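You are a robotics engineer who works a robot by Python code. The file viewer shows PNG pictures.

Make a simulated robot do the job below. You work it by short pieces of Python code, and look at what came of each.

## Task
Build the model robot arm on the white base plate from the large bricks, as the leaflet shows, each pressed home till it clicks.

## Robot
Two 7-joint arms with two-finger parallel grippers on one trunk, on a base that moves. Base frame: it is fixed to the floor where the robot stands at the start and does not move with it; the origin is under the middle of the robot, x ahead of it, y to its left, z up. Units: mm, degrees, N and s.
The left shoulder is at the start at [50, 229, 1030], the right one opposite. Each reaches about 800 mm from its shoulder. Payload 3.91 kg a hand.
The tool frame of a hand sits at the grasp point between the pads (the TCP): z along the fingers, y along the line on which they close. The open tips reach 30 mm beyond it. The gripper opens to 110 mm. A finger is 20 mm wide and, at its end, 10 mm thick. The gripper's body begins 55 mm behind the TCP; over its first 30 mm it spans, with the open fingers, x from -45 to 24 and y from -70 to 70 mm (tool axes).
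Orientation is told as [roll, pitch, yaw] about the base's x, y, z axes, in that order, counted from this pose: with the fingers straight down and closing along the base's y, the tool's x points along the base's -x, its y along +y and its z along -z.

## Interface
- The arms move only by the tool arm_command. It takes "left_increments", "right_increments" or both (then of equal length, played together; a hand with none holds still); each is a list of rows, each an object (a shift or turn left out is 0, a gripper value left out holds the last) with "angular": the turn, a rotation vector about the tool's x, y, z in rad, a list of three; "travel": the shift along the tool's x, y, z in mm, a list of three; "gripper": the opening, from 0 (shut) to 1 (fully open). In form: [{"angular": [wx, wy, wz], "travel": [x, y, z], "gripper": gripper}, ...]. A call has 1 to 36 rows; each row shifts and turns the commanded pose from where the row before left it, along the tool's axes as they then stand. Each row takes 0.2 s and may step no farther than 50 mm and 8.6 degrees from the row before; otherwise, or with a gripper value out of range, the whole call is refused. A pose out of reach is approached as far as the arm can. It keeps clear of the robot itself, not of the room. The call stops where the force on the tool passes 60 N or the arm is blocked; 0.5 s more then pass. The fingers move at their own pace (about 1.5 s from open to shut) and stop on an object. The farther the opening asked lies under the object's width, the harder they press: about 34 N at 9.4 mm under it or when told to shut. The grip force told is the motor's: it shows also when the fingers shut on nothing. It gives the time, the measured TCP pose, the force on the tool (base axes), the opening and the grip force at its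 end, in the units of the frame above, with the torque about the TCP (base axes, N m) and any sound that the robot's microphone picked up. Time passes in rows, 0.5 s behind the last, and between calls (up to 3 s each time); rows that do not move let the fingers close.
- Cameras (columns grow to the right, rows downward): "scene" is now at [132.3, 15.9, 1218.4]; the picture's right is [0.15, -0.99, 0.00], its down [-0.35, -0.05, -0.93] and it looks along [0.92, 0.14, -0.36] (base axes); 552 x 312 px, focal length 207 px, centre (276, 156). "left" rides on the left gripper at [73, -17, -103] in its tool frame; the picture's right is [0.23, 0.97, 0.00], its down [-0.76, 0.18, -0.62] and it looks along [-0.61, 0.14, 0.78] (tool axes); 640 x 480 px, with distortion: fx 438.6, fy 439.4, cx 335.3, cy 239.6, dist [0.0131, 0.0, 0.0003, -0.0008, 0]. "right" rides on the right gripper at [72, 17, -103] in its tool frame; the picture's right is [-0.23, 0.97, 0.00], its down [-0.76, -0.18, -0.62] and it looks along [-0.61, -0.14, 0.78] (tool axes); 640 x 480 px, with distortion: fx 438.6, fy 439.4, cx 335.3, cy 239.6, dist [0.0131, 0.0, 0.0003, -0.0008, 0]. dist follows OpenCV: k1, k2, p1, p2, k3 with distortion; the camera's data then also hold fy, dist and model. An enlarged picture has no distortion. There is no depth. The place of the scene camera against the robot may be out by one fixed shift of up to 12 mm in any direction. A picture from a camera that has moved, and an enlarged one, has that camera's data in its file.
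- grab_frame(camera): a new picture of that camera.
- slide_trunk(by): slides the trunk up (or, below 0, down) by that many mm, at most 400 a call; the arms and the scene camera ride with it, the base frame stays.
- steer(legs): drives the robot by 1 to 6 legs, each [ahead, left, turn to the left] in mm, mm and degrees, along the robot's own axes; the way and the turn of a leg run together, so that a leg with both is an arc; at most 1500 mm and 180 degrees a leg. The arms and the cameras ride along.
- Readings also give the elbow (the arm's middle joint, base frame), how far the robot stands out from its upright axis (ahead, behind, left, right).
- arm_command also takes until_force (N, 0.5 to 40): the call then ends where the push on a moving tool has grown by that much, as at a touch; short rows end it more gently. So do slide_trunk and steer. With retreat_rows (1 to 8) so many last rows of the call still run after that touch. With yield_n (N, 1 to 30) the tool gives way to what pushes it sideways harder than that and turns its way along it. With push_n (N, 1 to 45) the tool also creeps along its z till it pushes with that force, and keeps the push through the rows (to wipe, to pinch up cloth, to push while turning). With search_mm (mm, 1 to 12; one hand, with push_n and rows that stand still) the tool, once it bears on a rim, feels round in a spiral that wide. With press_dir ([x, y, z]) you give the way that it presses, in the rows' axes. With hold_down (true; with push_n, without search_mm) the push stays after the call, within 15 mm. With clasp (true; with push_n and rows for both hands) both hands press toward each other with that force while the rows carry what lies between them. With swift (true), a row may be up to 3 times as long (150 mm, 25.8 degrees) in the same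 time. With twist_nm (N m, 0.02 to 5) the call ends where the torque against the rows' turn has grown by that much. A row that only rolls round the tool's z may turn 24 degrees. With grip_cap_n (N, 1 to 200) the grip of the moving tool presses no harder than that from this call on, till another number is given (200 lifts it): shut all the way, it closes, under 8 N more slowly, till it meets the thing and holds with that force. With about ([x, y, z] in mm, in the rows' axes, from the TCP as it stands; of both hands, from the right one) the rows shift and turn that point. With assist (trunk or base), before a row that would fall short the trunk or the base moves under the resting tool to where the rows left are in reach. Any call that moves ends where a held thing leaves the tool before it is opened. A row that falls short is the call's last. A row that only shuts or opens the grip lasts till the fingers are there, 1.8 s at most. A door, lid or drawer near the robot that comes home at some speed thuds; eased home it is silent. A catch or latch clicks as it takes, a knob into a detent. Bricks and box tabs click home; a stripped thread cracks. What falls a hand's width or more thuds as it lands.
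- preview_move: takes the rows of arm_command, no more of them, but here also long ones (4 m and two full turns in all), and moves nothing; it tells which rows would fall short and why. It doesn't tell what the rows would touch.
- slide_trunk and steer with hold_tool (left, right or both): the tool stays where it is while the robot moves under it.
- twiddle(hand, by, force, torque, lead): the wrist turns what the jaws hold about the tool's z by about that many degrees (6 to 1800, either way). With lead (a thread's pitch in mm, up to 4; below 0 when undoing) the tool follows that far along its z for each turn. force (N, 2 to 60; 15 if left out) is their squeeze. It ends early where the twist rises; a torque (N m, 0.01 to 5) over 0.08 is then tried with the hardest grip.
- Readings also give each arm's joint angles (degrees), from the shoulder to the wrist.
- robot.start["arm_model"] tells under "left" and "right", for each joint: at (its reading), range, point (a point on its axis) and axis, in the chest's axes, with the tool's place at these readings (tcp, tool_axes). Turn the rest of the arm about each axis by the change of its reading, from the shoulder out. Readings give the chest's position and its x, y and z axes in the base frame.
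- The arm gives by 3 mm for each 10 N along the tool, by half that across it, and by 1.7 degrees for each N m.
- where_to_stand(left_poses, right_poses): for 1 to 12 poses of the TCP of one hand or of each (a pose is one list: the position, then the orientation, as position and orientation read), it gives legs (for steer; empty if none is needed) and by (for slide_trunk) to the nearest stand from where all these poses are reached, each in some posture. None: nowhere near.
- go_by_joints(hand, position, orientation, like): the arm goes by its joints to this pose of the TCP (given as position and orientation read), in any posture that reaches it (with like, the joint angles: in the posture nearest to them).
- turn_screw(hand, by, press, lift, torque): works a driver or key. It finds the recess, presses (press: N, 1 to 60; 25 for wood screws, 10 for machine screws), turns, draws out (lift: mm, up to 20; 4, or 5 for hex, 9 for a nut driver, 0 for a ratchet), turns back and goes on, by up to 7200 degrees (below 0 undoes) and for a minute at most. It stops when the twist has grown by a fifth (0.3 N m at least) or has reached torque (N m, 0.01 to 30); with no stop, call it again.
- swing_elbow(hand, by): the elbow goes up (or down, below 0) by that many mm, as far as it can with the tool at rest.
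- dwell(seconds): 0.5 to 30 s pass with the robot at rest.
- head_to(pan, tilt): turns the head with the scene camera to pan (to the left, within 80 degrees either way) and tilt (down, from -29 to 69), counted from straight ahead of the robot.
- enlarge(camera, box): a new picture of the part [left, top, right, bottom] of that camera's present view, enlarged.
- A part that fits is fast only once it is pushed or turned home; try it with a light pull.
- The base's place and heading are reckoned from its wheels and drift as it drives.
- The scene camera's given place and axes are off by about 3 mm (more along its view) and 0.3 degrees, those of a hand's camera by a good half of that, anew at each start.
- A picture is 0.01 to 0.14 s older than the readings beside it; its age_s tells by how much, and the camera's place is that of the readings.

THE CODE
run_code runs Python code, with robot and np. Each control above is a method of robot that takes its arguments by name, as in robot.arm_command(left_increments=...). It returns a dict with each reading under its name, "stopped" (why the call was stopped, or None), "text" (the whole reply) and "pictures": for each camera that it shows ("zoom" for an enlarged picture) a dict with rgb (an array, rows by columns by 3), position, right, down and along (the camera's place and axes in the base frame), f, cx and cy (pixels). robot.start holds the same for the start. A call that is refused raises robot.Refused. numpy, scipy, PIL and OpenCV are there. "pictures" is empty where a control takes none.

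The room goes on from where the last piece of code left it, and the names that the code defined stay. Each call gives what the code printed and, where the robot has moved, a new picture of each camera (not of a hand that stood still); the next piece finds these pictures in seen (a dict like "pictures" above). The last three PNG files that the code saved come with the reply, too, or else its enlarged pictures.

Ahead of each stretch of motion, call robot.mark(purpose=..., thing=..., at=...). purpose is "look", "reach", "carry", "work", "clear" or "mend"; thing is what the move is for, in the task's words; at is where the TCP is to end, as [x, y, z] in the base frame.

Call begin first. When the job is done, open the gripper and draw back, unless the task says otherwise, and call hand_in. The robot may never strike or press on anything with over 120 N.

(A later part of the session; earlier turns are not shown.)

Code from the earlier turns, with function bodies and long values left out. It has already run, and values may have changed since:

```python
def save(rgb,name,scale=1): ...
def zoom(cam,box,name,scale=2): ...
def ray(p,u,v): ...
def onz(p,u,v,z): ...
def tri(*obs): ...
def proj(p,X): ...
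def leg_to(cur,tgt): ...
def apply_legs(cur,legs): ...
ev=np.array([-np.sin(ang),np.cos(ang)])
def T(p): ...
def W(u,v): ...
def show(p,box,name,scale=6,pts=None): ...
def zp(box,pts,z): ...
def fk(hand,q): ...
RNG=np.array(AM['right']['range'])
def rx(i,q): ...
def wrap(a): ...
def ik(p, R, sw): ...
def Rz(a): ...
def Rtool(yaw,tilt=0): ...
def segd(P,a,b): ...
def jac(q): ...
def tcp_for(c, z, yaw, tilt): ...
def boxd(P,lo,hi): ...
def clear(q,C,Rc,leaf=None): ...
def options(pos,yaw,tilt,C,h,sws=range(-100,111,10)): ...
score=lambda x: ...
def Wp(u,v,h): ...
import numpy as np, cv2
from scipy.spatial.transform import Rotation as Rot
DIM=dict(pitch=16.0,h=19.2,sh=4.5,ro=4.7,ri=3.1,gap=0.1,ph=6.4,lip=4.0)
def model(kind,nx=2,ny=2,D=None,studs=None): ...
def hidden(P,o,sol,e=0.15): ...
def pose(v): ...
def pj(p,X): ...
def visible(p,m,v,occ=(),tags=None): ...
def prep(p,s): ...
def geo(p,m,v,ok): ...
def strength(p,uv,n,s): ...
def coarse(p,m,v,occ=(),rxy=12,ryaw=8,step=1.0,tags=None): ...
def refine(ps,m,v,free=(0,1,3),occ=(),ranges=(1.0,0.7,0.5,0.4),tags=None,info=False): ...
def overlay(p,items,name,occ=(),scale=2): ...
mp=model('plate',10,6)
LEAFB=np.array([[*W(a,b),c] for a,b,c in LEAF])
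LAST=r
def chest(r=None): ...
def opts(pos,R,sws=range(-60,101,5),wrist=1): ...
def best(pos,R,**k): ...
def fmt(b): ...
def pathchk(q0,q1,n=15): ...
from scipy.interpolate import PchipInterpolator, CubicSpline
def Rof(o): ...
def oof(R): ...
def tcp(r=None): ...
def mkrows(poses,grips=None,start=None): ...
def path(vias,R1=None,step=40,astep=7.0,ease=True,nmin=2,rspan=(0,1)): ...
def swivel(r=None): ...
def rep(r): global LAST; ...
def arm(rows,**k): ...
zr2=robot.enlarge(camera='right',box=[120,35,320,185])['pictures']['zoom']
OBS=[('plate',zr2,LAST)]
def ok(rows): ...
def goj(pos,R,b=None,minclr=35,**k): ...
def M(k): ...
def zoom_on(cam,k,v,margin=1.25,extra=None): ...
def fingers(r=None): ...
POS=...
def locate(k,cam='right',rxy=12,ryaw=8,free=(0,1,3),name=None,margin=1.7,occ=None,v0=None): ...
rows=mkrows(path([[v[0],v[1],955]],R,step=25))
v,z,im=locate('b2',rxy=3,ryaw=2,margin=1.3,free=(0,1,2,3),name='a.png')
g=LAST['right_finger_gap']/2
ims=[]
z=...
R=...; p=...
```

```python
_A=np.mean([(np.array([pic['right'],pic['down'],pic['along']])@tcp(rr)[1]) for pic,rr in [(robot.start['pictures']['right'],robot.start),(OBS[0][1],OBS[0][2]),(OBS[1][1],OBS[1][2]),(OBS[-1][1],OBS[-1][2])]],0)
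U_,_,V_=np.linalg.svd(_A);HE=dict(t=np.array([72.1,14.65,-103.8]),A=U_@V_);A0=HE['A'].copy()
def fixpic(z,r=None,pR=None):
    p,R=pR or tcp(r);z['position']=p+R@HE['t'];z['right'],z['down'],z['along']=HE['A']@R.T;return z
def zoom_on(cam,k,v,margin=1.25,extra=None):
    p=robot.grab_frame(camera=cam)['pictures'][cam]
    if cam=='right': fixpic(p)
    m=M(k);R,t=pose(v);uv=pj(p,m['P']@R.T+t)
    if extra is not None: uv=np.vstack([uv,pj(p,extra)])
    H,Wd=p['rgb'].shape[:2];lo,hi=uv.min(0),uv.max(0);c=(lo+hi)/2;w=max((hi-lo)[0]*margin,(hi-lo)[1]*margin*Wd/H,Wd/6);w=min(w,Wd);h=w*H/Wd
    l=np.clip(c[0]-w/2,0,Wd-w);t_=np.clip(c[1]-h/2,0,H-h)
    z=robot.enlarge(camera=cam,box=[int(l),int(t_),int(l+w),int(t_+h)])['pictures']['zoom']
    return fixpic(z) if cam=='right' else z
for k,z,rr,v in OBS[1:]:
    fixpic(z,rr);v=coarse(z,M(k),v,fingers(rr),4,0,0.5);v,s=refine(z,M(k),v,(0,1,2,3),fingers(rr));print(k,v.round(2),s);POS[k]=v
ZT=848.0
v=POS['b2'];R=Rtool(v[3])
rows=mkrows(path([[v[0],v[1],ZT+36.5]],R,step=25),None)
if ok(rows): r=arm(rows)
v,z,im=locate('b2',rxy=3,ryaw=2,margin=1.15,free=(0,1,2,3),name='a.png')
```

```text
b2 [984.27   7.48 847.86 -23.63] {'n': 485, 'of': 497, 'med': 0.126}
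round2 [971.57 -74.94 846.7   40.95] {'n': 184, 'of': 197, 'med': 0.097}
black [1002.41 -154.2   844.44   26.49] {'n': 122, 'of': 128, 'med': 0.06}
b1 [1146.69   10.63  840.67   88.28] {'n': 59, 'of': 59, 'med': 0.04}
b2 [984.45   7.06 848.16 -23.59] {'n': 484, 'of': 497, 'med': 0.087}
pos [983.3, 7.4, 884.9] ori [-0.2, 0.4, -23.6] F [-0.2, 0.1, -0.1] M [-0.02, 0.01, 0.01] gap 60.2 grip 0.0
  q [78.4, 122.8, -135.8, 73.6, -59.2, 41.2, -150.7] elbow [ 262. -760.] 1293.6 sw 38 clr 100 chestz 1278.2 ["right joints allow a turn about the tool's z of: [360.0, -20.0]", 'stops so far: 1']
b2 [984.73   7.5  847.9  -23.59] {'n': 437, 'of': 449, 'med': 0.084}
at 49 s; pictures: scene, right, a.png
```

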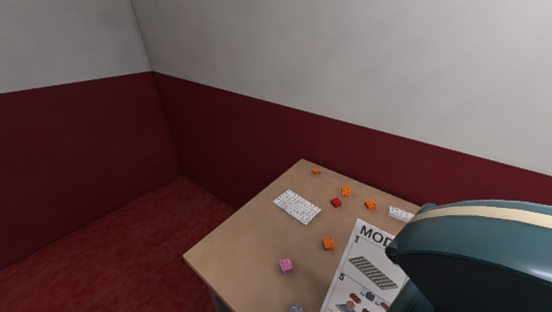

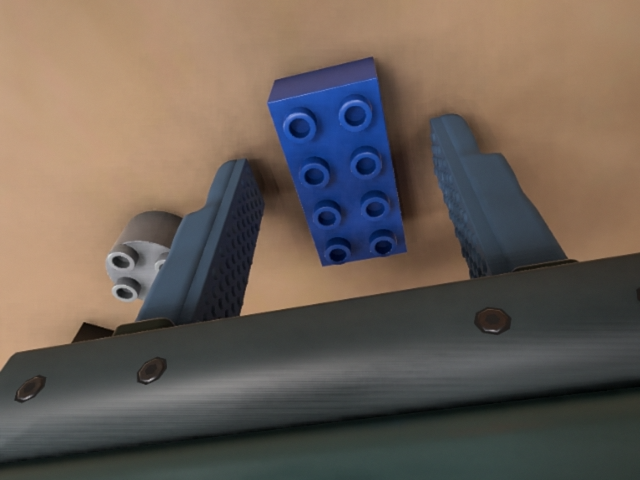

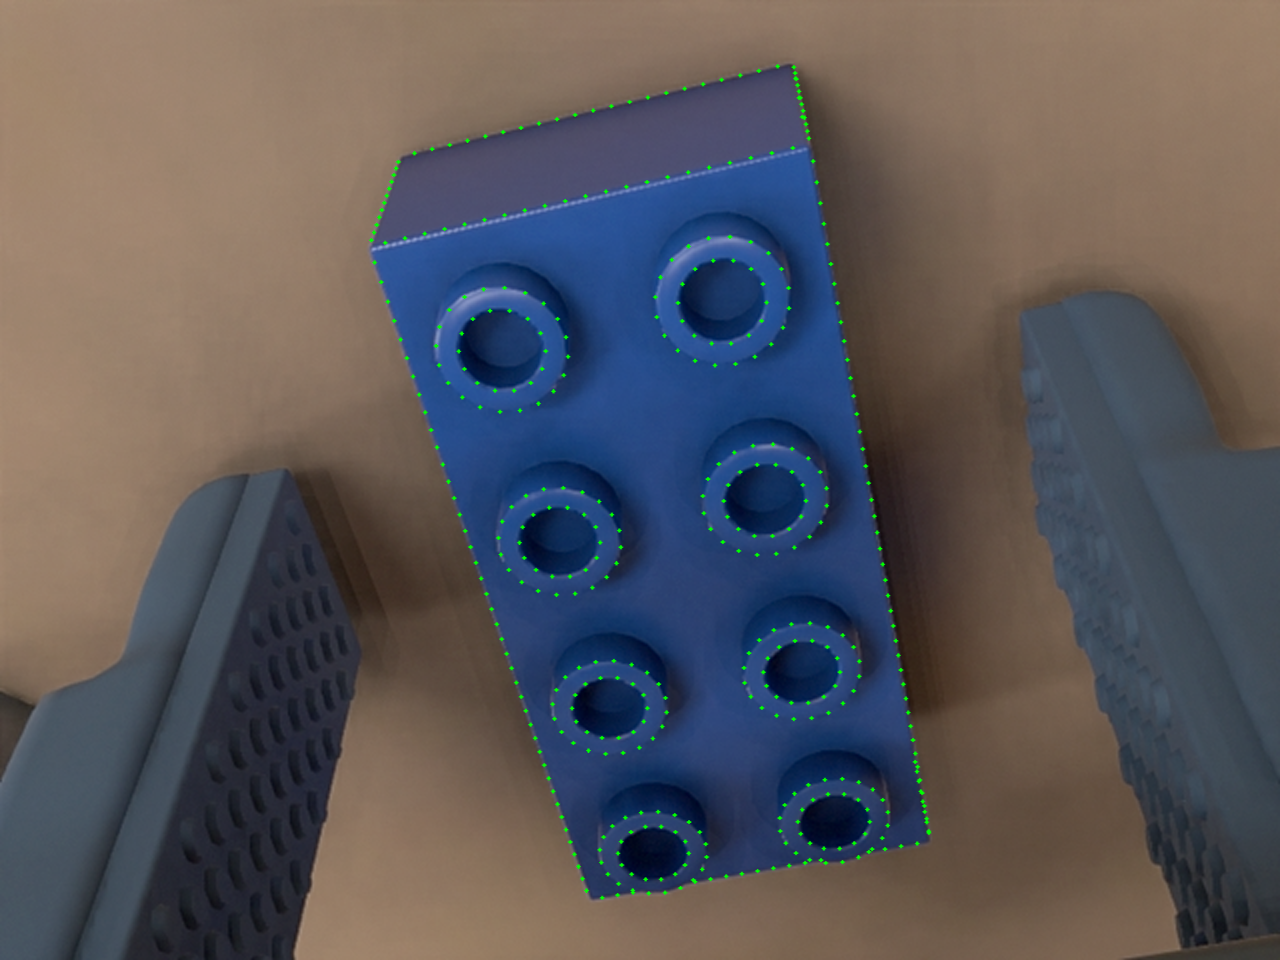

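```python
POS['b2']=v
robot.mark(purpose="carry",thing="blue brick",at=[922,626,891])
p,R=tcp();pp=path([p+[0,0,75]],R,step=30)
rows=[{"gripper":0.0},{}]+mkrows(pp)
r=arm(rows)
def Hm(v):
    R,t=pose(v);E=np.eye(4);E[:3,:3]=R;E[:3,3]=t;return E
def Ht(r=None):
    p,R=tcp(r);E=np.eye(4);E[:3,:3]=R;E[:3,3]=p;return E
def vof(E):
    R=E[:3,:3];zc=R[:,2];ax=np.cross([0,0,1],zc);s=np.linalg.norm(ax);rv=ax/s*np.arcsin(min(s,1)) if s>1e-9 else np.zeros(3)
    Y=Rot.from_rotvec(rv).as_matrix().T@R
    return np.r_[E[:3,3],np.degrees(np.arctan2(Y[1,0],Y[0,0])),np.degrees(rv[:2])]
def inhand(k,G0,name=None,rxy=2,free=(0,1,2,3,4,5)):
    v0=vof(Ht()@G0);m=M(k);occ=[(a,b,[s if i>1 else ('box',[-11,s[1][1]+(1.5 if i==0 else 0),-55],[11,s[2][1]-(1.5 if i==1 else 0),30.5],None) for i,s in enumerate(c)]) for a,b,c in fingers()]
    z=zoom_on('right',k,v0,1.15);v=coarse(z,m,v0,occ,rxy,2,0.5) if rxy else v0
    v,s=refine(z,m,v,(0,1,2,3),occ);v,s=refine(z,m,v,free,occ,ranges=(.5,.4,.3,.3));G=np.linalg.inv(Ht())@Hm(v)
    print('in hand',k,'t',G[:3,3].round(2),'world',v.round(2),'yaw rel',wrap(v[3]-LAST['right_orientation'][2]).round(2),s);overlay(z,[(m,v)],name,occ);return G,v
G0=np.eye(4);G0[:3,:3]=R.T@pose(v)[0];G0[:3,3]=R.T@(v[:3]-p);print(G0[:3,3])
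G,vh=inhand('b2',G0,'a.png')
```

```text
pos [983.1, 4.8, 960.3] ori [-0.2, 0.4, -23.6] F [0.4, -0.2, -0.3] M [0.0, -0.01, -0.02] gap 30.4 grip 34.1
  q [65.3, 129.8, -119.4, 81.4, -59.7, 47.7, -149.2] elbow [ 240. -772.] 1347.6 sw 41 clr 134 chestz 1278.2 ["right joints allow a turn about the tool's z of: [360.0, -30.0]", 'stops so far: 1']
[-1.52467335  0.79502189 36.98881939]
in hand b2 t [-1.61 -0.09 37.38] world [ 9.8425e+02  4.0600e+00  9.2291e+02 -2.3580e+01  1.8000e-01 -2.3000e-01] yaw rel 0.02 {'n': 417, 'of': 433, 'med': 0.088}
at 51 s; pictures: scene, right, a.png
```

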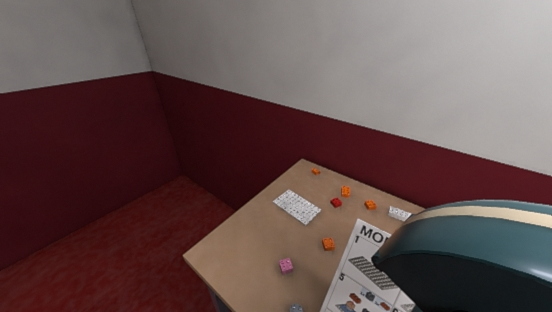

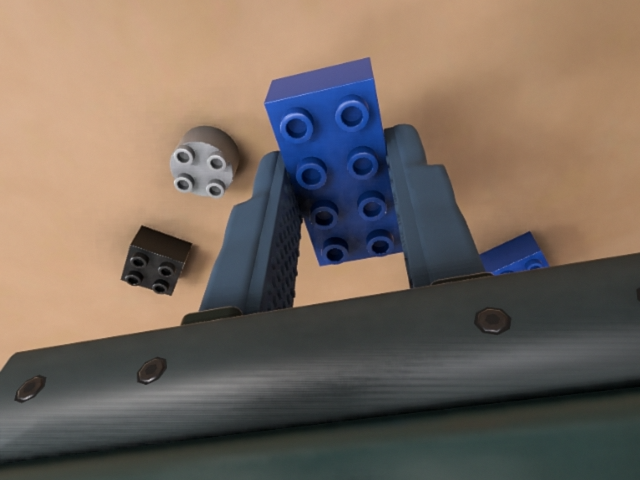

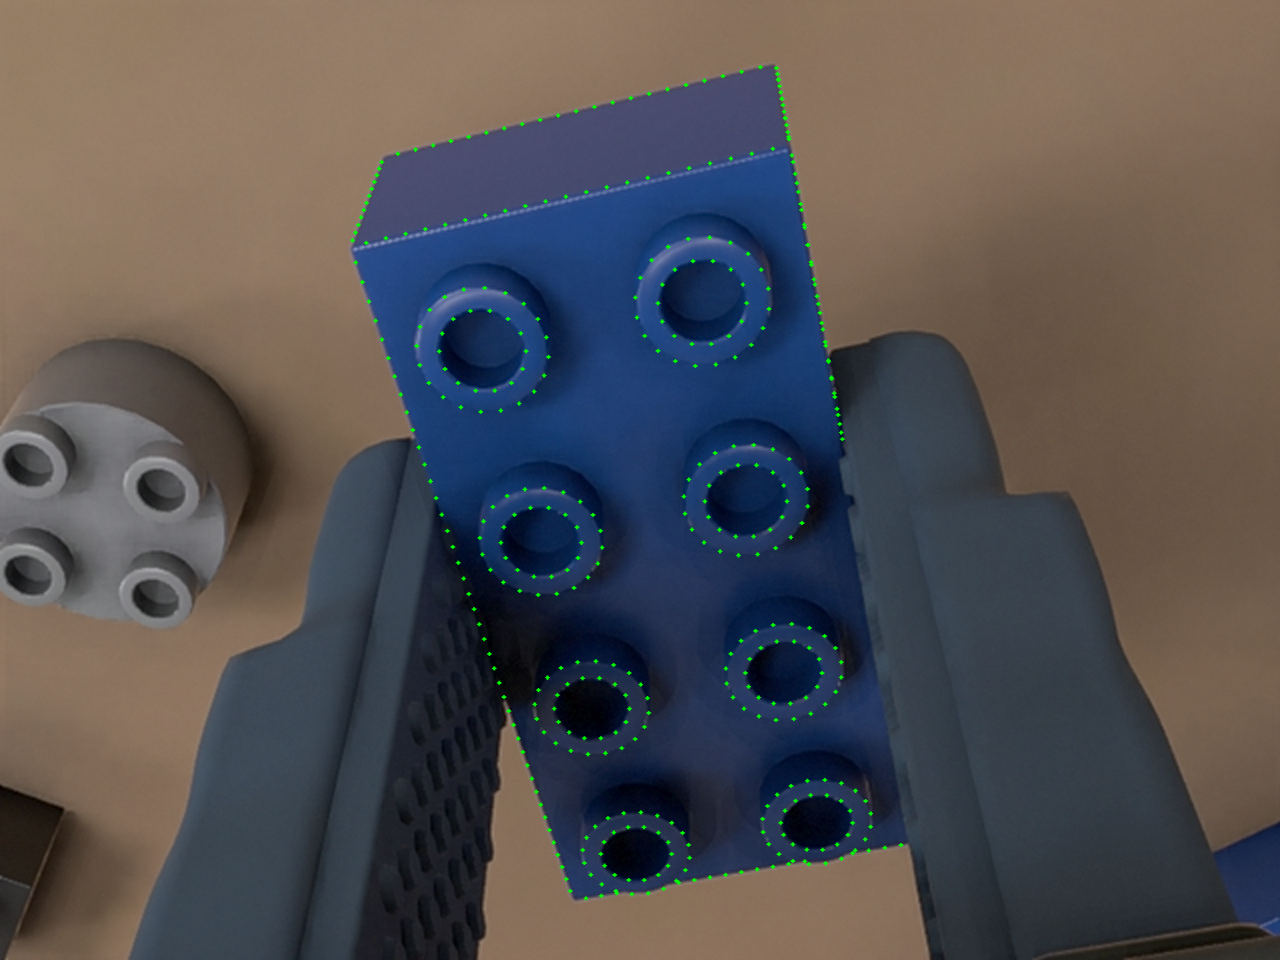

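```python
for k,z,rr,v in OBS[2:5]:
    v=v.copy();v[2]=ZT;v=coarse(z,M(k),v,fingers(rr),5,0,0.5);v,s=refine(z,M(k),v,(0,1,3),fingers(rr));print('old',k,v.round(2),s);POS[k]=v
for k in ('round2','black'):
    v,z,im=locate(k,rxy=4,ryaw=2);POS[k]=v
for k in POS: POS[k][2]=ZT
# plate again with the corrected camera
z=fixpic(zr2,OBS[0][2]);v=coarse(z,mp,[943.5,592,846,80],rxy=5,ryaw=0);v,s=refine(z,mp,v,free=(0,1,2,3));print('plate',v.round(2),s);POS['plate']=v
def slot(col,row,level,pl=None):
    # col 0..9 counts from the plate's +v end, row 0..5 from the near side; gives the underside's middle
    pl=POS['plate'] if pl is None else pl;R,t=pose(pl)
    return t+R@np.array([(4.5-col)*16,(2.5-row)*16,DIM['ph']+19.2*level])
print(slot(2.5,1.5,0),T(slot(2.5,1.5,0)),T(slot(2.5,3.5,0)),T(slot(7.5,2.5,0)))
def tcp_to(G,X,yaw):
    E=Hm([*X,yaw])@np.linalg.inv(G);return E[:3,3],E[:3,:3]
pos,R=tcp_to(G,slot(2.5,1.5,0)+[0,0,55],POS['plate'][3]-180)
print(pos,oof(R))
for b in opts(pos,R,sws=range(40,70,5)): print(fmt(b),{k:float(x) for k,x in pathchk(LAST['right_joint angles'],b[1])[0].items()})
print(pathchk(LAST['right_joint angles'],opts(pos,R,sws=[50])[0][1])[1].round())
```

```text
old round2 [971.33 -74.23 848.    40.98] {'n': 182, 'of': 196, 'med': 0.107}
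old black [1001.4  -151.02  848.     26.25] {'n': 113, 'of': 128, 'med': 0.105}
old b1 [1140.72   12.85  848.     88.44] {'n': 56, 'of': 56, 'med': 0.09}
round2 [970.94 -74.45 848.    41.1 ] {'n': 189, 'of': 201, 'med': 0.122}
black [1000.69 -150.7   848.     25.87] {'n': 239, 'of': 288, 'med': 0.117}
plate [948.44 590.79 846.95  79.72] {'n': 2265, 'of': 2555, 'med': 0.18}
[938.40259601 625.13569054 853.3528285 ] [ 374. -127.] [ 406. -131.] [ 382. -208.]
[939.01091094 626.30553915 945.74761831] [  -0.45687295    0.53410197 -100.30484404]
sw 45 q [  98.   45. -142.   57.  -55.   56.   -9.] marg 5 clr 100 sv 0.24 {'minclr': 79.0, 'minz': 866.0, 'maxz': 961.0, 'dev': 98.0, 'maxu': 475.0}
sw 50 q [  96.   46. -136.   57.  -60.   58.   -7.] marg 11 clr 95 sv 0.24 {'minclr': 78.0, 'minz': 873.0, 'maxz': 961.0, 'dev': 95.0, 'maxu': 480.0}
sw 55 q [  93.   48. -130.   57.  -65.   60.   -6.] marg 17 clr 89 sv 0.25 {'minclr': 78.0, 'minz': 879.0, 'maxz': 961.0, 'dev': 94.0, 'maxu': 485.0}
sw 60 q [  90.   49. -123.   57.  -70.   62.   -5.] marg 24 clr 83 sv 0.25 {'minclr': 76.0, 'minz': 887.0, 'maxz': 961.0, 'dev': 93.0, 'maxu': 491.0}
sw 65 q [  87.   51. -116.   57.  -75.   64.   -4.] marg 31 clr 77 sv 0.26 {'minclr': 74.0, 'minz': 894.0, 'maxz': 961.0, 'dev': 93.0, 'maxu': 498.0}
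[[ 983.    4.  961.  134.]
 [ 992.   43.  938.  125.]
 [1000.   84.  919.  113.]
 [1006.  127.  903.  103.]
 [1010.  171.  890.   95.]
 [1013.  216.  881.   89.]
 [1013.  262.  875.   84.]
 [1012.  309.  873.   81.]
 [1009.  356.  873.   79.]
 [1003.  403.  878.   78.]
 [ 995.  450.  885.   79.]
 [ 985.  496.  896.   81.]
 [ 972.  541.  910.   84.]
 [ 957.  584.  926.   89.]
 [ 939.  626.  946.   95.]]
at 51 s; pictures: 196_zoom.png, 198_zoom.png
```

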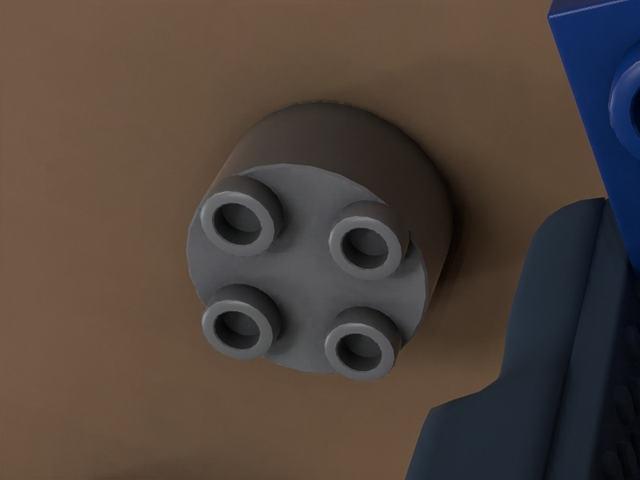

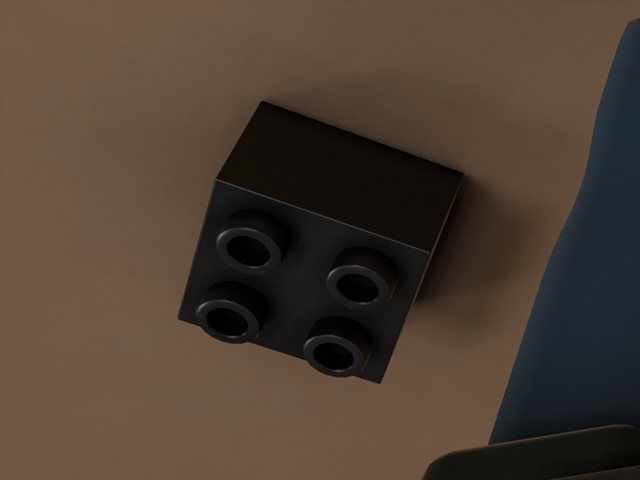

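```python
def simrows(q,poses,wr=300,Wj=None,sub=3):
    C,Rc=chest();q=np.array(q,float);out=[];Wj=np.ones(7) if Wj is None else np.array(Wj,float)
    p0,R0,_,_=fk('right',q);p0=C+Rc@p0;R0=Rc@R0
    for P1,R1 in poses:
        rv=Rot.from_matrix(R1@R0.T).as_rotvec()
        for s in np.arange(1,sub+1)/sub:
            pt=Rc.T@(p0+(P1-p0)*s-C);Rt=Rc.T@Rot.from_rotvec(rv*s).as_matrix()@R0
            for it in range(3):
                p,R,pts,axs=fk('right',q);J=np.vstack([np.cross(axs,p-pts).T/wr,axs.T])
                e=np.r_[(pt-p)/wr,Rot.from_matrix(Rt@R.T).as_rotvec()];w=Wj.copy()
                for k in range(3):
                    Jw=J*w;dq=np.degrees(w*(Jw.T@np.linalg.solve(Jw@Jw.T+1e-5*np.eye(6),e)))
                    bad=((q+dq>RNG[:,1])&(dq>0))|((q+dq<RNG[:,0])&(dq<0))
                    if not (bad&(w>0)).any():break
                    w[bad]=0
                q=np.clip(q+dq,RNG[:,0],RNG[:,1])
        p0,R0=P1,R1;p,R,pts,_=fk('right',q)
        out.append((q.copy(),clear(q,C,Rc,LEAFB),swivel({'right_joint angles':q}),np.linalg.norm(C+Rc@p-P1)))
    return out
o=simrows([61.4,134.1,-111.5,86.6,-61.6,51.5,-147.9],[(np.array([983.4,9.6,954.2]),Rtool(-23.6)),(np.array([983.3,7.4,884.9]),Rtool(-23.6)),(np.array([983.1,4.8,960.3]),Rtool(-23.6))])
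for x in o: print(x[0].round(1),round(x[1]),round(x[2]))
def path(vias,R1=None,step=40,astep=7.0,ease=True,nmin=2,rspan=(0,1),turn=None,start=None):
    p0,R0=start or tcp();R1=R0 if R1 is None else R1
    P=np.array([p0]+[np.array(v,float) for v in vias]);s=np.r_[0,np.cumsum(np.linalg.norm(np.diff(P,axis=0),axis=1)+1e-6)]
    f=PchipInterpolator(s/s[-1],P) if len(P)>2 else (lambda t:P[0]+t*(P[1]-P[0]))
    # turn about the upright, then the rest as a lean
    y0=np.degrees(np.arctan2(R0[1,1],R0[0,1]));y1=np.degrees(np.arctan2(R1[1,1],R1[0,1]));dy=float(wrap(y1-y0))
    if turn is not None and dy*turn<0: dy+=360*np.sign(turn)
    rv=Rot.from_matrix(R0.T@Rz(-dy)@R1).as_rotvec();tot=np.hypot(dy,np.degrees(np.linalg.norm(rv)))
    for n in range(nmin,200):
        t=np.arange(n+1)/n
        if ease: t=0.6*t+0.4*(3*t**2-2*t**3)
        a=np.clip((t-rspan[0])/(rspan[1]-rspan[0]),0,1);Q=np.array([f(x) for x in t])
        if np.linalg.norm(np.diff(Q,axis=0),axis=1).max()<=step and tot*np.diff(a).max()<=astep: break
    return [(Q[i],Rz(dy*a[i])@R0@Rot.from_rotvec(rv*a[i]).as_matrix()) for i in range(1,n+1)]
def simrep(pp,every=2):
    o=simrows(LAST['right_joint angles'],pp)
    for i,x in enumerate(o):
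        if i%every==every-1 or i==len(o)-1: print(i+1,T(pp[i][0]),round(pp[i][0][2]),x[0].round(),'clr',round(x[1]),'sw',round(x[2]),'err',round(x[3],1))
    return o
pp=path([[*W(480,-450),985],pos],R);o=simrep(pp);print(ok(mkrows(pp)))
```

```text
[  66.8  129.4 -120.1   81.7  -61.3   47.2 -147.8] 130 42
[  78.8  123.  -135.7   73.8  -59.9   41.  -150.3] 99 38
[  66.1  130.1 -119.4   81.6  -60.6   47.7 -148.8] 132 42
2 [ 474. -694.] 968 [  60.  126. -113.   85.  -60.   47. -136.] clr 139 sw 41 err 0.1
4 [ 481. -632.] 976 [  53.  122. -104.   88.  -62.   48. -119.] clr 138 sw 42 err 0.1
6 [ 484. -561.] 982 [ 47. 117. -93.  90. -66.  50. -99.] clr 134 sw 46 err 0.0
8 [ 482. -485.] 985 [ 44. 109. -82.  89. -72.  55. -78.] clr 124 sw 53 err 0.0
10 [ 475. -407.] 984 [ 43. 100. -72.  87. -80.  63. -58.] clr 106 sw 64 err 0.0
12 [ 459. -331.] 980 [ 47.  88. -65.  82. -88.  71. -41.] clr 83 sw 76 err 0.0
14 [ 436. -260.] 971 [ 51.  76. -63.  77. -95.  77. -26.] clr 60 sw 87 err 0.0
16 [ 410. -197.] 961 [  56.   65.  -63.   69. -101.   80.  -15.] clr 43 sw 94 err 0.0
18 [ 385. -146.] 951 [  59.   55.  -64.   61. -104.   81.   -7.] clr 29 sw 99 err 0.0
19 [ 375. -126.] 946 [  61.   51.  -65.   57. -106.   81.   -4.] clr 23 sw 100 err 0.0
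True
at 51 s; pictures: scene
```

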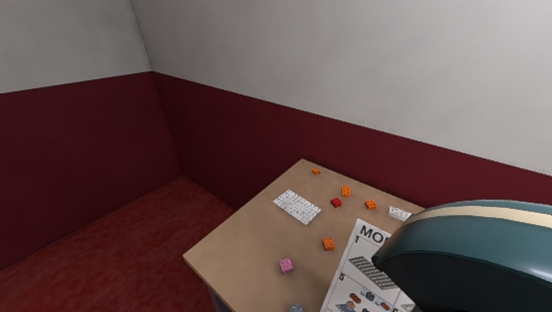

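```python
def evalp(pp,q0=None,tail=None):
    o=simrows(LAST['right_joint angles'] if q0 is None else q0,pp+(tail or []),sub=1)
    Q=np.array([x[0] for x in o]);m=np.minimum(Q-RNG[:,0],RNG[:,1]-Q)[:,[0,1,2,4,5,6]].min();sp=np.abs(np.diff(Q,axis=0)).max()
    return dict(clr=round(min(x[1] for x in o)),marg=round(m),sp=round(sp),err=round(max(x[3] for x in o),1),sw=round(o[-1][2]),q=Q[-1].round().tolist(),n=len(pp))
tail=[(pos-[0,0,28],R),(pos-[0,0,55],R)]
for z in (1020,1060,1100,1140):
    for u in (400,470,540):
        for va,vb in ((-660,-330),(-560,-250)):
            pp=path([[*W(u,va),z],[*W(u-20,vb),z],pos],R);print(z,u,va,evalp(pp,tail=tail))
```

```text
1020 400 -660 {'clr': -42, 'marg': 8, 'sp': 18, 'err': np.float64(0.1), 'sw': 128, 'q': [45.0, 38.0, -31.0, 49.0, -132.0, 86.0, -14.0], 'n': 22}
1020 400 -560 {'clr': -34, 'marg': 14, 'sp': 12, 'err': np.float64(0.1), 'sw': 123, 'q': [47.0, 40.0, -36.0, 49.0, -127.0, 84.0, -12.0], 'n': 21}
1020 470 -660 {'clr': -22, 'marg': 16, 'sp': 10, 'err': np.float64(0.1), 'sw': 116, 'q': [49.0, 42.0, -45.0, 49.0, -121.0, 81.0, -10.0], 'n': 21}
1020 470 -560 {'clr': -20, 'marg': 18, 'sp': 10, 'err': np.float64(0.1), 'sw': 114, 'q': [50.0, 43.0, -47.0, 49.0, -119.0, 81.0, -10.0], 'n': 21}
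1020 540 -660 {'clr': -5, 'marg': 19, 'sp': 9, 'err': np.float64(0.1), 'sw': 104, 'q': [54.0, 45.0, -58.0, 49.0, -111.0, 77.0, -8.0], 'n': 24}
1020 540 -560 {'clr': -5, 'marg': 19, 'sp': 9, 'err': np.float64(0.1), 'sw': 104, 'q': [54.0, 45.0, -59.0, 49.0, -111.0, 77.0, -8.0], 'n': 24}
1060 400 -660 {'clr': 121, 'marg': 1, 'sp': 27, 'err': np.float64(76.7), 'sw': 21, 'q': [-65.0, 143.0, 6.0, 76.0, -29.0, 36.0, -17.0], 'n': 24}
1060 400 -560 {'clr': 124, 'marg': 1, 'sp': 20, 'err': np.float64(71.7), 'sw': 26, 'q': [-65.0, 138.0, 9.0, 79.0, -41.0, 33.0, -10.0], 'n': 23}
1060 470 -660 {'clr': -47, 'marg': 12, 'sp': 18, 'err': np.float64(0.1), 'sw': 132, 'q': [44.0, 37.0, -27.0, 49.0, -135.0, 87.0, -15.0], 'n': 23}
1060 470 -560 {'clr': -41, 'marg': 11, 'sp': 14, 'err': np.float64(0.1), 'sw': 127, 'q': [45.0, 39.0, -32.0, 49.0, -131.0, 85.0, -13.0], 'n': 23}
1060 540 -660 {'clr': -26, 'marg': 18, 'sp': 9, 'err': np.float64(0.1), 'sw': 118, 'q': [48.0, 42.0, -42.0, 49.0, -123.0, 82.0, -11.0], 'n': 26}
1060 540 -560 {'clr': -26, 'marg': 17, 'sp': 10, 'err': np.float64(0.1), 'sw': 118, 'q': [48.0, 42.0, -42.0, 49.0, -122.0, 82.0, -11.0], 'n': 25}
1100 400 -660 {'clr': 128, 'marg': 0, 'sp': 17, 'err': np.float64(76.4), 'sw': 14, 'q': [-65.0, 147.0, 0.0, 77.0, -22.0, 34.0, -20.0], 'n': 26}
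1100 400 -560 {'clr': 134, 'marg': 0, 'sp': 11, 'err': np.float64(70.0), 'sw': 26, 'q': [-66.0, 138.0, 9.0, 78.0, -41.0, 33.0, -10.0], 'n': 25}
1100 470 -660 {'clr': 130, 'marg': 2, 'sp': 25, 'err': np.float64(79.1), 'sw': 21, 'q': [-64.0, 144.0, 6.0, 77.0, -30.0, 36.0, -16.0], 'n': 26}
1100 470 -560 {'clr': 126, 'marg': 3, 'sp': 21, 'err': np.float64(79.0), 'sw': 27, 'q': [-63.0, 137.0, 8.0, 81.0, -43.0, 33.0, -8.0], 'n': 25}
1100 540 -660 {'clr': -45, 'marg': 9, 'sp': 21, 'err': np.float64(0.3), 'sw': 130, 'q': [45.0, 38.0, -29.0, 49.0, -133.0, 86.0, -14.0], 'n': 28}
1100 540 -560 {'clr': -49, 'marg': 7, 'sp': 22, 'err': np.float64(0.1), 'sw': 133, 'q': [44.0, 37.0, -26.0, 49.0, -136.0, 87.0, -15.0], 'n': 27}
1140 400 -660 {'clr': -10, 'marg': 1, 'sp': 97, 'err': np.float64(156.6), 'sw': 107, 'q': [53.0, 45.0, -55.0, 49.0, -114.0, 78.0, -9.0], 'n': 29}
1140 400 -560 {'clr': 141, 'marg': 1, 'sp': 8, 'err': np.float64(76.2), 'sw': 20, 'q': [-65.0, 144.0, 5.0, 76.0, -28.0, 35.0, -17.0], 'n': 28}
1140 470 -660 {'clr': 139, 'marg': 4, 'sp': 9, 'err': np.float64(82.0), 'sw': 24, 'q': [-62.0, 138.0, 6.0, 82.0, -41.0, 31.0, -10.0], 'n': 29}
1140 470 -560 {'clr': 136, 'marg': 2, 'sp': 11, 'err': np.float64(76.5), 'sw': 26, 'q': [-64.0, 137.0, 8.0, 80.0, -42.0, 33.0, -9.0], 'n': 28}
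1140 540 -660 {'clr': 130, 'marg': 0, 'sp': 19, 'err': np.float64(67.6), 'sw': 21, 'q': [-66.0, 141.0, 6.0, 78.0, -34.0, 32.0, -14.0], 'n': 31}
1140 540 -560 {'clr': 125, 'marg': 0, 'sp': 24, 'err': np.float64(70.1), 'sw': 26, 'q': [-66.0, 138.0, 9.0, 78.0, -41.0, 34.0, -9.0], 'n': 29}
at 51 s; pictures: none, as the robot has not moved
```

```python
p0,R0=tcp()
for z1 in (1000,1040,1080):
    for dv in (0,60,120):
        q1=simrows(LAST['right_joint angles'],path([[*(p0[:2]+dv*ev),z1]],R0))[-1][0]
        for sw in (55,65,72):
            b=opts(pos,R,sws=[sw])[0];c=pathchk(q1,b[1])[0]
            e=simrows(b[1],tail)[-1]
            print(z1,dv,q1.round(),sw,{k:float(x) for k,x in c.items()},'final clr',round(e[1]),e[0].round())
```

```text
1000 0 [  61.  133. -113.   84.  -59.   52. -149.] 55 {'minclr': 77.0, 'minz': 884.0, 'maxz': 1000.0, 'dev': 101.0, 'maxu': 481.0} final clr 63 [  84.   44. -128.   49.  -62.   56.  -10.]
1000 0 [  61.  133. -113.   84.  -59.   52. -149.] 65 {'minclr': 74.0, 'minz': 899.0, 'maxz': 1000.0, 'dev': 97.0, 'maxu': 493.0} final clr 53 [  79.   46. -116.   49.  -72.   59.   -8.]
1000 0 [  61.  133. -113.   84.  -59.   52. -149.] 72 {'minclr': 68.0, 'minz': 910.0, 'maxz': 1000.0, 'dev': 97.0, 'maxu': 502.0} final clr 45 [  75.   47. -106.   49.  -79.   62.   -7.]
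1000 60 [  56.  130. -107.   90.  -62.   50. -138.] 55 {'minclr': 75.0, 'minz': 879.0, 'maxz': 1000.0, 'dev': 97.0, 'maxu': 467.0} final clr 63 [  84.   44. -128.   49.  -62.   56.  -10.]
1000 60 [  56.  130. -107.   90.  -62.   50. -138.] 65 {'minclr': 72.0, 'minz': 894.0, 'maxz': 1000.0, 'dev': 90.0, 'maxu': 476.0} final clr 53 [  79.   46. -116.   49.  -72.   59.   -8.]
1000 60 [  56.  130. -107.   90.  -62.   50. -138.] 72 {'minclr': 67.0, 'minz': 905.0, 'maxz': 1000.0, 'dev': 86.0, 'maxu': 484.0} final clr 45 [  75.   47. -106.   49.  -79.   62.   -7.]
1000 120 [  52.  126. -100.   94.  -65.   50. -128.] 55 {'minclr': 73.0, 'minz': 878.0, 'maxz': 1000.0, 'dev': 95.0, 'maxu': 465.0} final clr 63 [  84.   44. -128.   49.  -62.   56.  -10.]
1000 120 [  52.  126. -100.   94.  -65.   50. -128.] 65 {'minclr': 70.0, 'minz': 893.0, 'maxz': 1000.0, 'dev': 84.0, 'maxu': 467.0} final clr 53 [  79.   46. -116.   49.  -72.   59.   -8.]
1000 120 [  52.  126. -100.   94.  -65.   50. -128.] 72 {'minclr': 66.0, 'minz': 903.0, 'maxz': 1000.0, 'dev': 78.0, 'maxu': 472.0} final clr 45 [  75.   47. -106.   49.  -79.   62.   -7.]
1040 0 [  57.  137. -106.   86.  -58.   57. -149.] 55 {'minclr': 76.0, 'minz': 889.0, 'maxz': 1040.0, 'dev': 111.0, 'maxu': 479.0} final clr 63 [  84.   44. -128.   49.  -62.   56.  -10.]
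1040 0 [  57.  137. -106.   86.  -58.   57. -149.] 65 {'minclr': 73.0, 'minz': 904.0, 'maxz': 1040.0, 'dev': 105.0, 'maxu': 491.0} final clr 53 [  79.   46. -116.   49.  -72.   59.   -8.]
1040 0 [  57.  137. -106.   86.  -58.   57. -149.] 72 {'minclr': 68.0, 'minz': 915.0, 'maxz': 1040.0, 'dev': 102.0, 'maxu': 500.0} final clr 45 [  75.   47. -106.   49.  -79.   62.   -7.]
1040 60 [  53.  134. -100.   92.  -60.   55. -139.] 55 {'minclr': 75.0, 'minz': 885.0, 'maxz': 1040.0, 'dev': 107.0, 'maxu': 468.0} final clr 63 [  84.   44. -128.   49.  -62.   56.  -10.]
1040 60 [  53.  134. -100.   92.  -60.   55. -139.] 65 {'minclr': 72.0, 'minz': 901.0, 'maxz': 1040.0, 'dev': 98.0, 'maxu': 476.0} final clr 53 [  79.   46. -116.   49.  -72.   59.   -8.]
1040 60 [  53.  134. -100.   92.  -60.   55. -139.] 72 {'minclr': 67.0, 'minz': 912.0, 'maxz': 1040.0, 'dev': 93.0, 'maxu': 484.0} final clr 45 [  75.   47. -106.   49.  -79.   62.   -7.]
1040 120 [  49.  130.  -94.   96.  -63.   55. -128.] 55 {'minclr': 74.0, 'minz': 885.0, 'maxz': 1040.0, 'dev': 104.0, 'maxu': 465.0} final clr 63 [  84.   44. -128.   49.  -62.   56.  -10.]
1040 120 [  49.  130.  -94.   96.  -63.   55. -128.] 65 {'minclr': 71.0, 'minz': 900.0, 'maxz': 1040.0, 'dev': 92.0, 'maxu': 468.0} final clr 53 [  79.   46. -116.   49.  -72.   59.   -8.]
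1040 120 [  49.  130.  -94.   96.  -63.   55. -128.] 72 {'minclr': 66.0, 'minz': 911.0, 'maxz': 1040.0, 'dev': 86.0, 'maxu': 473.0} final clr 45 [  75.   47. -106.   49.  -79.   62.   -7.]
1080 0 [  55.  140. -101.   86.  -57.   61. -150.] 55 {'minclr': 76.0, 'minz': 893.0, 'maxz': 1080.0, 'dev': 121.0, 'maxu': 479.0} final clr 63 [  84.   44. -128.   49.  -62.   56.  -10.]
1080 0 [  55.  140. -101.   86.  -57.   61. -150.] 65 {'minclr': 73.0, 'minz': 909.0, 'maxz': 1080.0, 'dev': 113.0, 'maxu': 491.0} final clr 53 [  79.   46. -116.   49.  -72.   59.   -8.]
1080 0 [  55.  140. -101.   86.  -57.   61. -150.] 72 {'minclr': 67.0, 'minz': 919.0, 'maxz': 1080.0, 'dev': 110.0, 'maxu': 500.0} final clr 45 [  75.   47. -106.   49.  -79.   62.   -7.]
1080 60 [  51.  138.  -95.   93.  -59.   60. -140.] 55 {'minclr': 75.0, 'minz': 891.0, 'maxz': 1080.0, 'dev': 117.0, 'maxu': 469.0} final clr 63 [  84.   44. -128.   49.  -62.   56.  -10.]
1080 60 [  51.  138.  -95.   93.  -59.   60. -140.] 65 {'minclr': 72.0, 'minz': 907.0, 'maxz': 1080.0, 'dev': 107.0, 'maxu': 478.0} final clr 53 [  79.   46. -116.   49.  -72.   59.   -8.]
1080 60 [  51.  138.  -95.   93.  -59.   60. -140.] 72 {'minclr': 67.0, 'minz': 917.0, 'maxz': 1080.0, 'dev': 101.0, 'maxu': 486.0} final clr 45 [  75.   47. -106.   49.  -79.   62.   -7.]
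1080 120 [  47.  134.  -88.   97.  -61.   60. -130.] 55 {'minclr': 74.0, 'minz': 892.0, 'maxz': 1080.0, 'dev': 113.0, 'maxu': 466.0} final clr 63 [  84.   44. -128.   49.  -62.   56.  -10.]
1080 120 [  47.  134.  -88.   97.  -61.   60. -130.] 65 {'minclr': 71.0, 'minz': 907.0, 'maxz': 1080.0, 'dev': 101.0, 'maxu': 470.0} final clr 53 [  79.   46. -116.   49.  -72.   59.   -8.]
1080 120 [  47.  134.  -88.   97.  -61.   60. -130.] 72 {'minclr': 66.0, 'minz': 917.0, 'maxz': 1080.0, 'dev': 94.0, 'maxu': 476.0} final clr 45 [  75.   47. -106.   49.  -79.   62.   -7.]
at 51 s; pictures: none, as the robot has not moved
```

```python
def yawof(R): return float(np.degrees(np.arctan2(-R[0,1],R[1,1])))
def midsearch(pos,R,tail,q0=None,start=None,frac=0.5,turn=None,us=(440,490),vs=(-620,-540,-460),zs=(1000,1030,1060),sws=(55,62,70,78),verbose=6,tilt=0):
    q0=LAST['right_joint angles'] if q0 is None else q0;p0,R0=start or tcp();res=[]
    dy=float(wrap(yawof(R)-yawof(R0)))
    if turn is not None and dy*turn<0: dy+=360*np.sign(turn)
    Rm=Rtool(yawof(R0)+frac*dy,tilt)
    for u in us:
      for v_ in vs:
        for z in zs:
            pm=np.array([*W(u,v_),z])
            for b in opts(pm,Rm,sws=sws):
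                c=pathchk(q0,b[1],9)[0]
                if c['minz']<min(p0[2],z)-25 or c['minclr']<45: continue
                pp=path([pos],R,start=(pm,Rm),turn=turn);e=evalp(pp,b[1],tail)
                res.append((min(e['clr']/70,c['minclr']/70,e['marg']/10,b[2]/10,14/max(e['sp'],1))-z/1e4,pm,Rm,b,c,e))
    res.sort(key=lambda x:-x[0])
    for s,pm,Rm,b,c,e in res[:verbose]: print(round(s,2),T(pm),pm[2],fmt(b),{k:float(x) for k,x in c.items()},e)
    return res
res=midsearch(pos,R,tail)
```

```text
0.63 [ 440. -620.] 1000.0 sw 78 q [  89.  135. -106.  101.  -92.   73.  -80.] marg 12 clr 90 sv 0.43 {'minclr': 90.0, 'minz': 960.0, 'maxz': 1000.0, 'dev': 17.0, 'maxu': 465.0} {'clr': 51, 'marg': 14, 'sp': 8, 'err': np.float64(0.0), 'sw': 64, 'q': [78.0, 47.0, -113.0, 49.0, -74.0, 60.0, -8.0], 'n': 16}
0.6 [ 490. -620.] 1000.0 sw 78 q [  90.  128. -106.   88.  -89.   74.  -86.] marg 19 clr 86 sv 0.40 {'minclr': 86.0, 'minz': 960.0, 'maxz': 1000.0, 'dev': 16.0, 'maxu': 490.0} {'clr': 49, 'marg': 21, 'sp': 8, 'err': np.float64(0.0), 'sw': 65, 'q': [77.0, 47.0, -111.0, 49.0, -75.0, 61.0, -7.0], 'n': 16}
0.59 [ 440. -540.] 1000.0 sw 78 q [  88.  125. -105.  103.  -93.   73.  -68.] marg 22 clr 90 sv 0.43 {'minclr': 90.0, 'minz': 954.0, 'maxz': 1000.0, 'dev': 24.0, 'maxu': 465.0} {'clr': 48, 'marg': 25, 'sp': 8, 'err': np.float64(0.0), 'sw': 66, 'q': [76.0, 47.0, -110.0, 49.0, -77.0, 61.0, -7.0], 'n': 13}
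0.59 [ 490. -540.] 1000.0 sw 78 q [  89.  119. -106.   90.  -90.   74.  -75.] marg 28 clr 87 sv 0.40 {'minclr': 87.0, 'minz': 955.0, 'maxz': 1000.0, 'dev': 23.0, 'maxu': 490.0} {'clr': 48, 'marg': 31, 'sp': 8, 'err': np.float64(0.0), 'sw': 66, 'q': [76.0, 47.0, -109.0, 49.0, -77.0, 61.0, -7.0], 'n': 13}
0.56 [ 490. -460.] 1000.0 sw 78 q [  90.  108. -106.   88.  -89.   74.  -66.] marg 39 clr 87 sv 0.39 {'minclr': 87.0, 'minz': 948.0, 'maxz': 1000.0, 'dev': 30.0, 'maxu': 490.0} {'clr': 46, 'marg': 37, 'sp': 8, 'err': np.float64(0.0), 'sw': 67, 'q': [76.0, 47.0, -108.0, 49.0, -78.0, 62.0, -7.0], 'n': 11}
0.54 [ 440. -460.] 1000.0 sw 78 q [  87.  112. -105.  101.  -92.   73.  -58.] marg 35 clr 90 sv 0.42 {'minclr': 90.0, 'minz': 949.0, 'maxz': 1000.0, 'dev': 30.0, 'maxu': 465.0} {'clr': 45, 'marg': 38, 'sp': 7, 'err': np.float64(0.0), 'sw': 69, 'q': [75.0, 47.0, -106.0, 49.0, -79.0, 62.0, -7.0], 'n': 11}
at 51 s; pictures: none, as the robot has not moved
```

```python
def via2(q0,q1,zmin,verbose=3):
    """a posture between q0 and q1 such that both straight joint legs stay high and clear"""
    from scipy.optimize import minimize
    C,Rc=chest();q0=np.array(q0,float);q1=np.array(q1,float)
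    def cost(x,show=False):
        qm=(q0+q1)/2+x;tot=0.002*(x**2).sum();out=[]
        for a,b in((q0,qm),(qm,q1)):
            c,o=pathchk(a,b,7);z=o[:,2]
            tot+=max(0,min(z[0],z[-1])-30-z.min())**2+max(0,zmin-z.min())**2+max(0,75-o[:,3].min())**2*0.3+max(0,c['dev']-120)**2;out.append(c)
        p,R,_,_=fk('right',qm);tot+=0.02*(np.degrees(np.arccos(-R[2,2])))**2+(np.maximum(0,10-np.minimum(qm-RNG[:,0],RNG[:,1]-qm))**2).sum()
        if show: print('via',qm.round(),T(C+Rc@p),round((C+Rc@p)[2]),'lean',round(np.degrees(np.arccos(-R[2,2]))),[{k:float(v) for k,v in c.items()} for c in out])
        return tot
    x=minimize(cost,np.array([12,0,8,0,0,8,0.]),method='Powell',options=dict(maxfev=700,xtol=0.5,ftol=0.02)).x;cost(x,True)
    qm=(q0+q1)/2+x;p,R,_,_=fk('right',qm);return qm,C+Rc@p,Rc@R
import time;t=time.time()
b=opts(pos,R,sws=[52])[0];print(fmt(b),simrows(b[1],tail)[-1])
qm,pm,Rm=via2(LAST['right_joint angles'],b[1],945);print(time.time()-t)
```

```text
sw 52 q [  95.   47. -134.   57.  -62.   59.   -7.] marg 13 clr 93 sv 0.25 (array([  85.13961371,   43.28707698, -131.61542529,   49.29573052,
        -59.03041145,   54.46750951,  -10.50993145]), np.float64(66.29550939165324), np.float64(48.80327235916807), np.float64(0.04658898094200103))
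via [ 118.   94. -114.   58.  -90.   89.  -78.] [ 580. -423.] 1090 lean 5 [{'minclr': 77.0, 'minz': 945.0, 'maxz': 1090.0, 'dev': 68.0, 'maxu': 580.0}, {'minclr': 85.0, 'minz': 946.0, 'maxz': 1090.0, 'dev': 58.0, 'maxu': 580.0}]
1.0019140243530273
at 51 s; pictures: none, as the robot has not moved
```

```python
qm,pm,Rm=via2(LAST['right_joint angles'],b[1],935)
def gq(pos,R,q): return rep(robot.go_by_joints(hand='right',position=[float(x) for x in pos],orientation=[float(x) for x in oof(R)],like=[float(x) for x in q]))
r=gq(pm,Rm,qm)
r=goj(pos,R,b)
```

```text
via [  87.  100. -120.   57.  -69.   62.  -78.] [ 577. -537.] 949 lean 1 [{'minclr': 85.0, 'minz': 935.0, 'maxz': 961.0, 'dev': 21.0, 'maxu': 577.0}, {'minclr': 83.0, 'minz': 935.0, 'maxz': 949.0, 'dev': 45.0, 'maxu': 577.0}]
pos [1109.7, 201.0, 949.2] ori [0.6, 1.2, -78.5] F [-0.9, -1.0, 0.0] M [0.0, 0.0, -0.01] gap 30.4 grip 34.0
  q [76.5, 99.1, -113.3, 56.8, -64.7, 60.5, -79.0] elbow [ 330. -649.] 1275.5 sw 56 clr 88 chestz 1276.2 ['stops so far: 1']
sw 52 q [  95.   47. -134.   57.  -62.   59.   -7.] marg 13 clr 93 sv 0.25 {'minclr': 77.0, 'minz': 916.0, 'maxz': 949.0, 'dev': 44.0, 'maxu': 578.0}
pos [940.4, 627.2, 946.3] ori [-0.5, 0.6, -100.3] F [-0.1, -0.1, 0.0] M [0.01, -0.03, -0.02] gap 30.4 grip 33.8
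  q [93.4, 48.1, -130.3, 57.6, -65.0, 59.7, -5.9] elbow [ 302. -384.] 1279.1 sw 55 clr 91 chestz 1279.3 ['stops so far: 1']
at 55 s; pictures: scene, right
```

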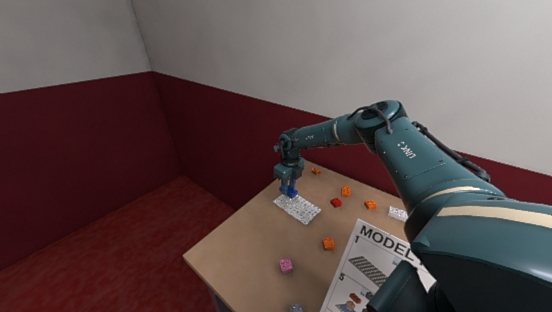

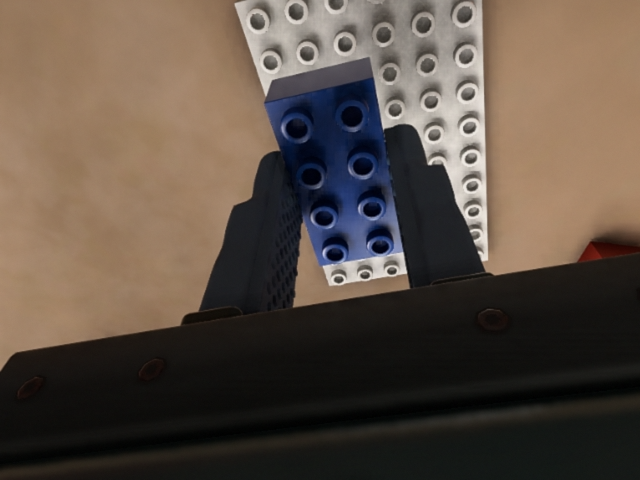

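```python
def held_occ(k,G,grow=1.0):
    E=Ht()@G;sol=[]
    for s in M(k)['sol']:
        sol.append(('box',np.array(s[1])-grow,np.array(s[2])+grow,None) if s[0]=='box' else ('cyl',s[1],s[2],s[3]+grow,s[4]-grow,s[5]+grow))
    return [(E[:3,:3],E[:3,3],sol)]
G,vh=inhand('b2',G,None,rxy=0)
occ=fingers()+held_occ('b2',G)
z=fixpic(robot.enlarge(camera='right',box=[170,0,530,270])['pictures']['zoom'])
v=coarse(z,mp,POS['plate'],occ,6,2);v,s=refine(z,mp,v,(0,1,2,3),occ);print(v.round(2),s)
v6,s=refine(z,mp,np.r_[v,0,0],(0,1,2,3,4,5),occ);print(v6.round(2),s)
for tg in (['so','si'],['top'],):
    print(tg,refine(z,mp,v,(0,1,2,3),occ,tags=tg))
overlay(z,[(mp,v)],'a.png',occ);zp1=z;rp1=LAST
```

```text
in hand b2 t [-1.54 -0.13 37.32] world [ 9.3975e+02  6.2615e+02  9.0897e+02 -1.0029e+02  9.0000e-02  1.5000e-01] yaw rel 0.01 {'n': 409, 'of': 433, 'med': 0.088}
[948.74 592.96 848.7   79.7 ] {'n': 658, 'of': 684, 'med': 0.131}
[9.4875e+02 5.9299e+02 8.4867e+02 7.9690e+01 1.1000e-01 5.0000e-02] {'n': 658, 'of': 684, 'med': 0.128}
['so', 'si'] (array([948.76109421, 592.92110965, 848.59317192,  79.70880817]), {'n': 569, 'of': 592, 'med': 0.155})
Traceback (most recent call last):
  File "code45", line 13, in <module>
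    print(tg,refine(z,mp,v,(0,1,2,3),occ,tags=tg))
             ~~~~~~^^^^^^^^^^^^^^^^^^^^^^^^^^^^^^
IndexError: index -1 is out of bounds for axis 0 with size 0
at 55 s; pictures: 205_zoom.png, 206_zoom.png
```

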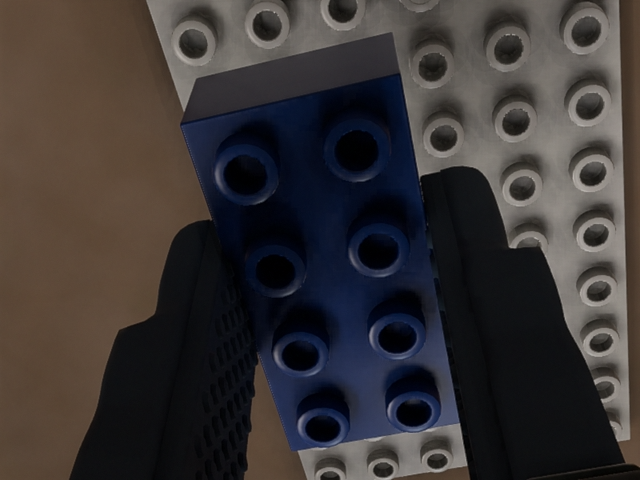

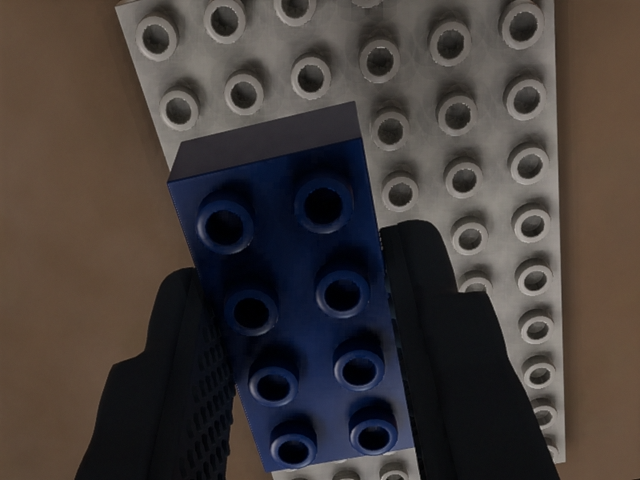

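```python
POS['plate']=v;zp1=z;rp1=LAST
PLACED=[]   # (name, col,row,level,yaw offset)
def placed_pose(e,pl=None):
    pl=POS['plate'] if pl is None else pl;return np.r_[slot(e[1],e[2],e[3],pl),pl[3]+e[4]]
def assembly():
    m=M('plate');P=[m['P']];Tn=[m['T']];tg=[m['tag']];sol=list(m['sol'])
    for e in PLACED:
        b=M(e[0]);R,t=pose(placed_pose(e,np.zeros(4)));P.append(b['P']@R.T+t);Tn.append(b['T']@R.T);tg.append(b['tag'])
        for s in b['sol']:
            if s[0]=='box':
                a,c=R@np.array(s[1])+t,R@np.array(s[2])+t;cut=None if s[3] is None else (R@s[3][0],s[3][1]+(R@s[3][0])@t)
                sol.append(('box',np.minimum(a,c),np.maximum(a,c),cut))
            else:
                c=R@np.array([s[1],s[2],0])+t;sol.append(('cyl',c[0],c[1],s[3],s[4]+t[2],s[5]+t[2]))
    return dict(P=np.vstack(P),T=np.vstack(Tn),tag=np.concatenate(tg),sol=sol)
def see_plate(k=None,G=None,name=None,box=(130,0,550,315),rxy=2,free=(0,1,2,3)):
    occ=fingers()+(held_occ(k,G) if k else []);m=assembly()
    z=fixpic(robot.enlarge(camera='right',box=list(box))['pictures']['zoom'])
    v=coarse(z,m,POS['plate'],occ,rxy,2 if rxy>3 else 0,0.5 if rxy<=3 else 1) if rxy else POS['plate']
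    v,s=refine(z,m,v,free,occ);print('plate',v.round(2),s,'moved',(v-POS['plate']).round(2));POS['plate']=v
    if name: overlay(z,[(m,v)],name,occ)
    return v,z
def offset(G,e):
    vb=vof(Ht()@G);vt=placed_pose(e);d=vb[:3]-vt[:3];print('brick - slot: xy',d[:2].round(2),'height',d[2].round(2),'yaw',wrap(2*(vb[3]-vt[3])).round(2)/2,'lean',vb[4:].round(2));return d
def to_slot(G,e,h,off=(0,0)):
    vt=placed_pose(e);return tcp_to(G,vt[:3]+[off[0],off[1],h],vt[3])
e=('b2',2.5,1.5,0,-180)
pos,R=to_slot(G,e,8.0)
rows=mkrows(path([pos],R,step=20))
if ok(rows): r=arm(rows)
see_plate('b2',G,'a.png');offset(G,e)
```

```text
pos [939.0, 627.6, 900.2] ori [-0.5, 0.5, -100.2] F [0.3, -0.5, -0.8] M [0.0, -0.01, 0.01] gap 30.4 grip 34.0
  q [82.9, 46.0, -121.9, 51.1, -68.2, 58.1, -7.6] elbow [ 297. -376.] 1242.9 sw 57 clr 64 chestz 1279.0 ["right joints allow a turn about the tool's z of: [180.0, -160.0]", 'stops so far: 1']
plate [948.38 591.74 848.98  79.81] {'n': 640, 'of': 701, 'med': 0.127} moved [-0.36 -1.22  0.28  0.11]
brick - slot: xy [0.04 0.42] height 7.5 yaw 0.0 lean [-0.01  0.16]
at 56 s; pictures: scene, right, a.png
```

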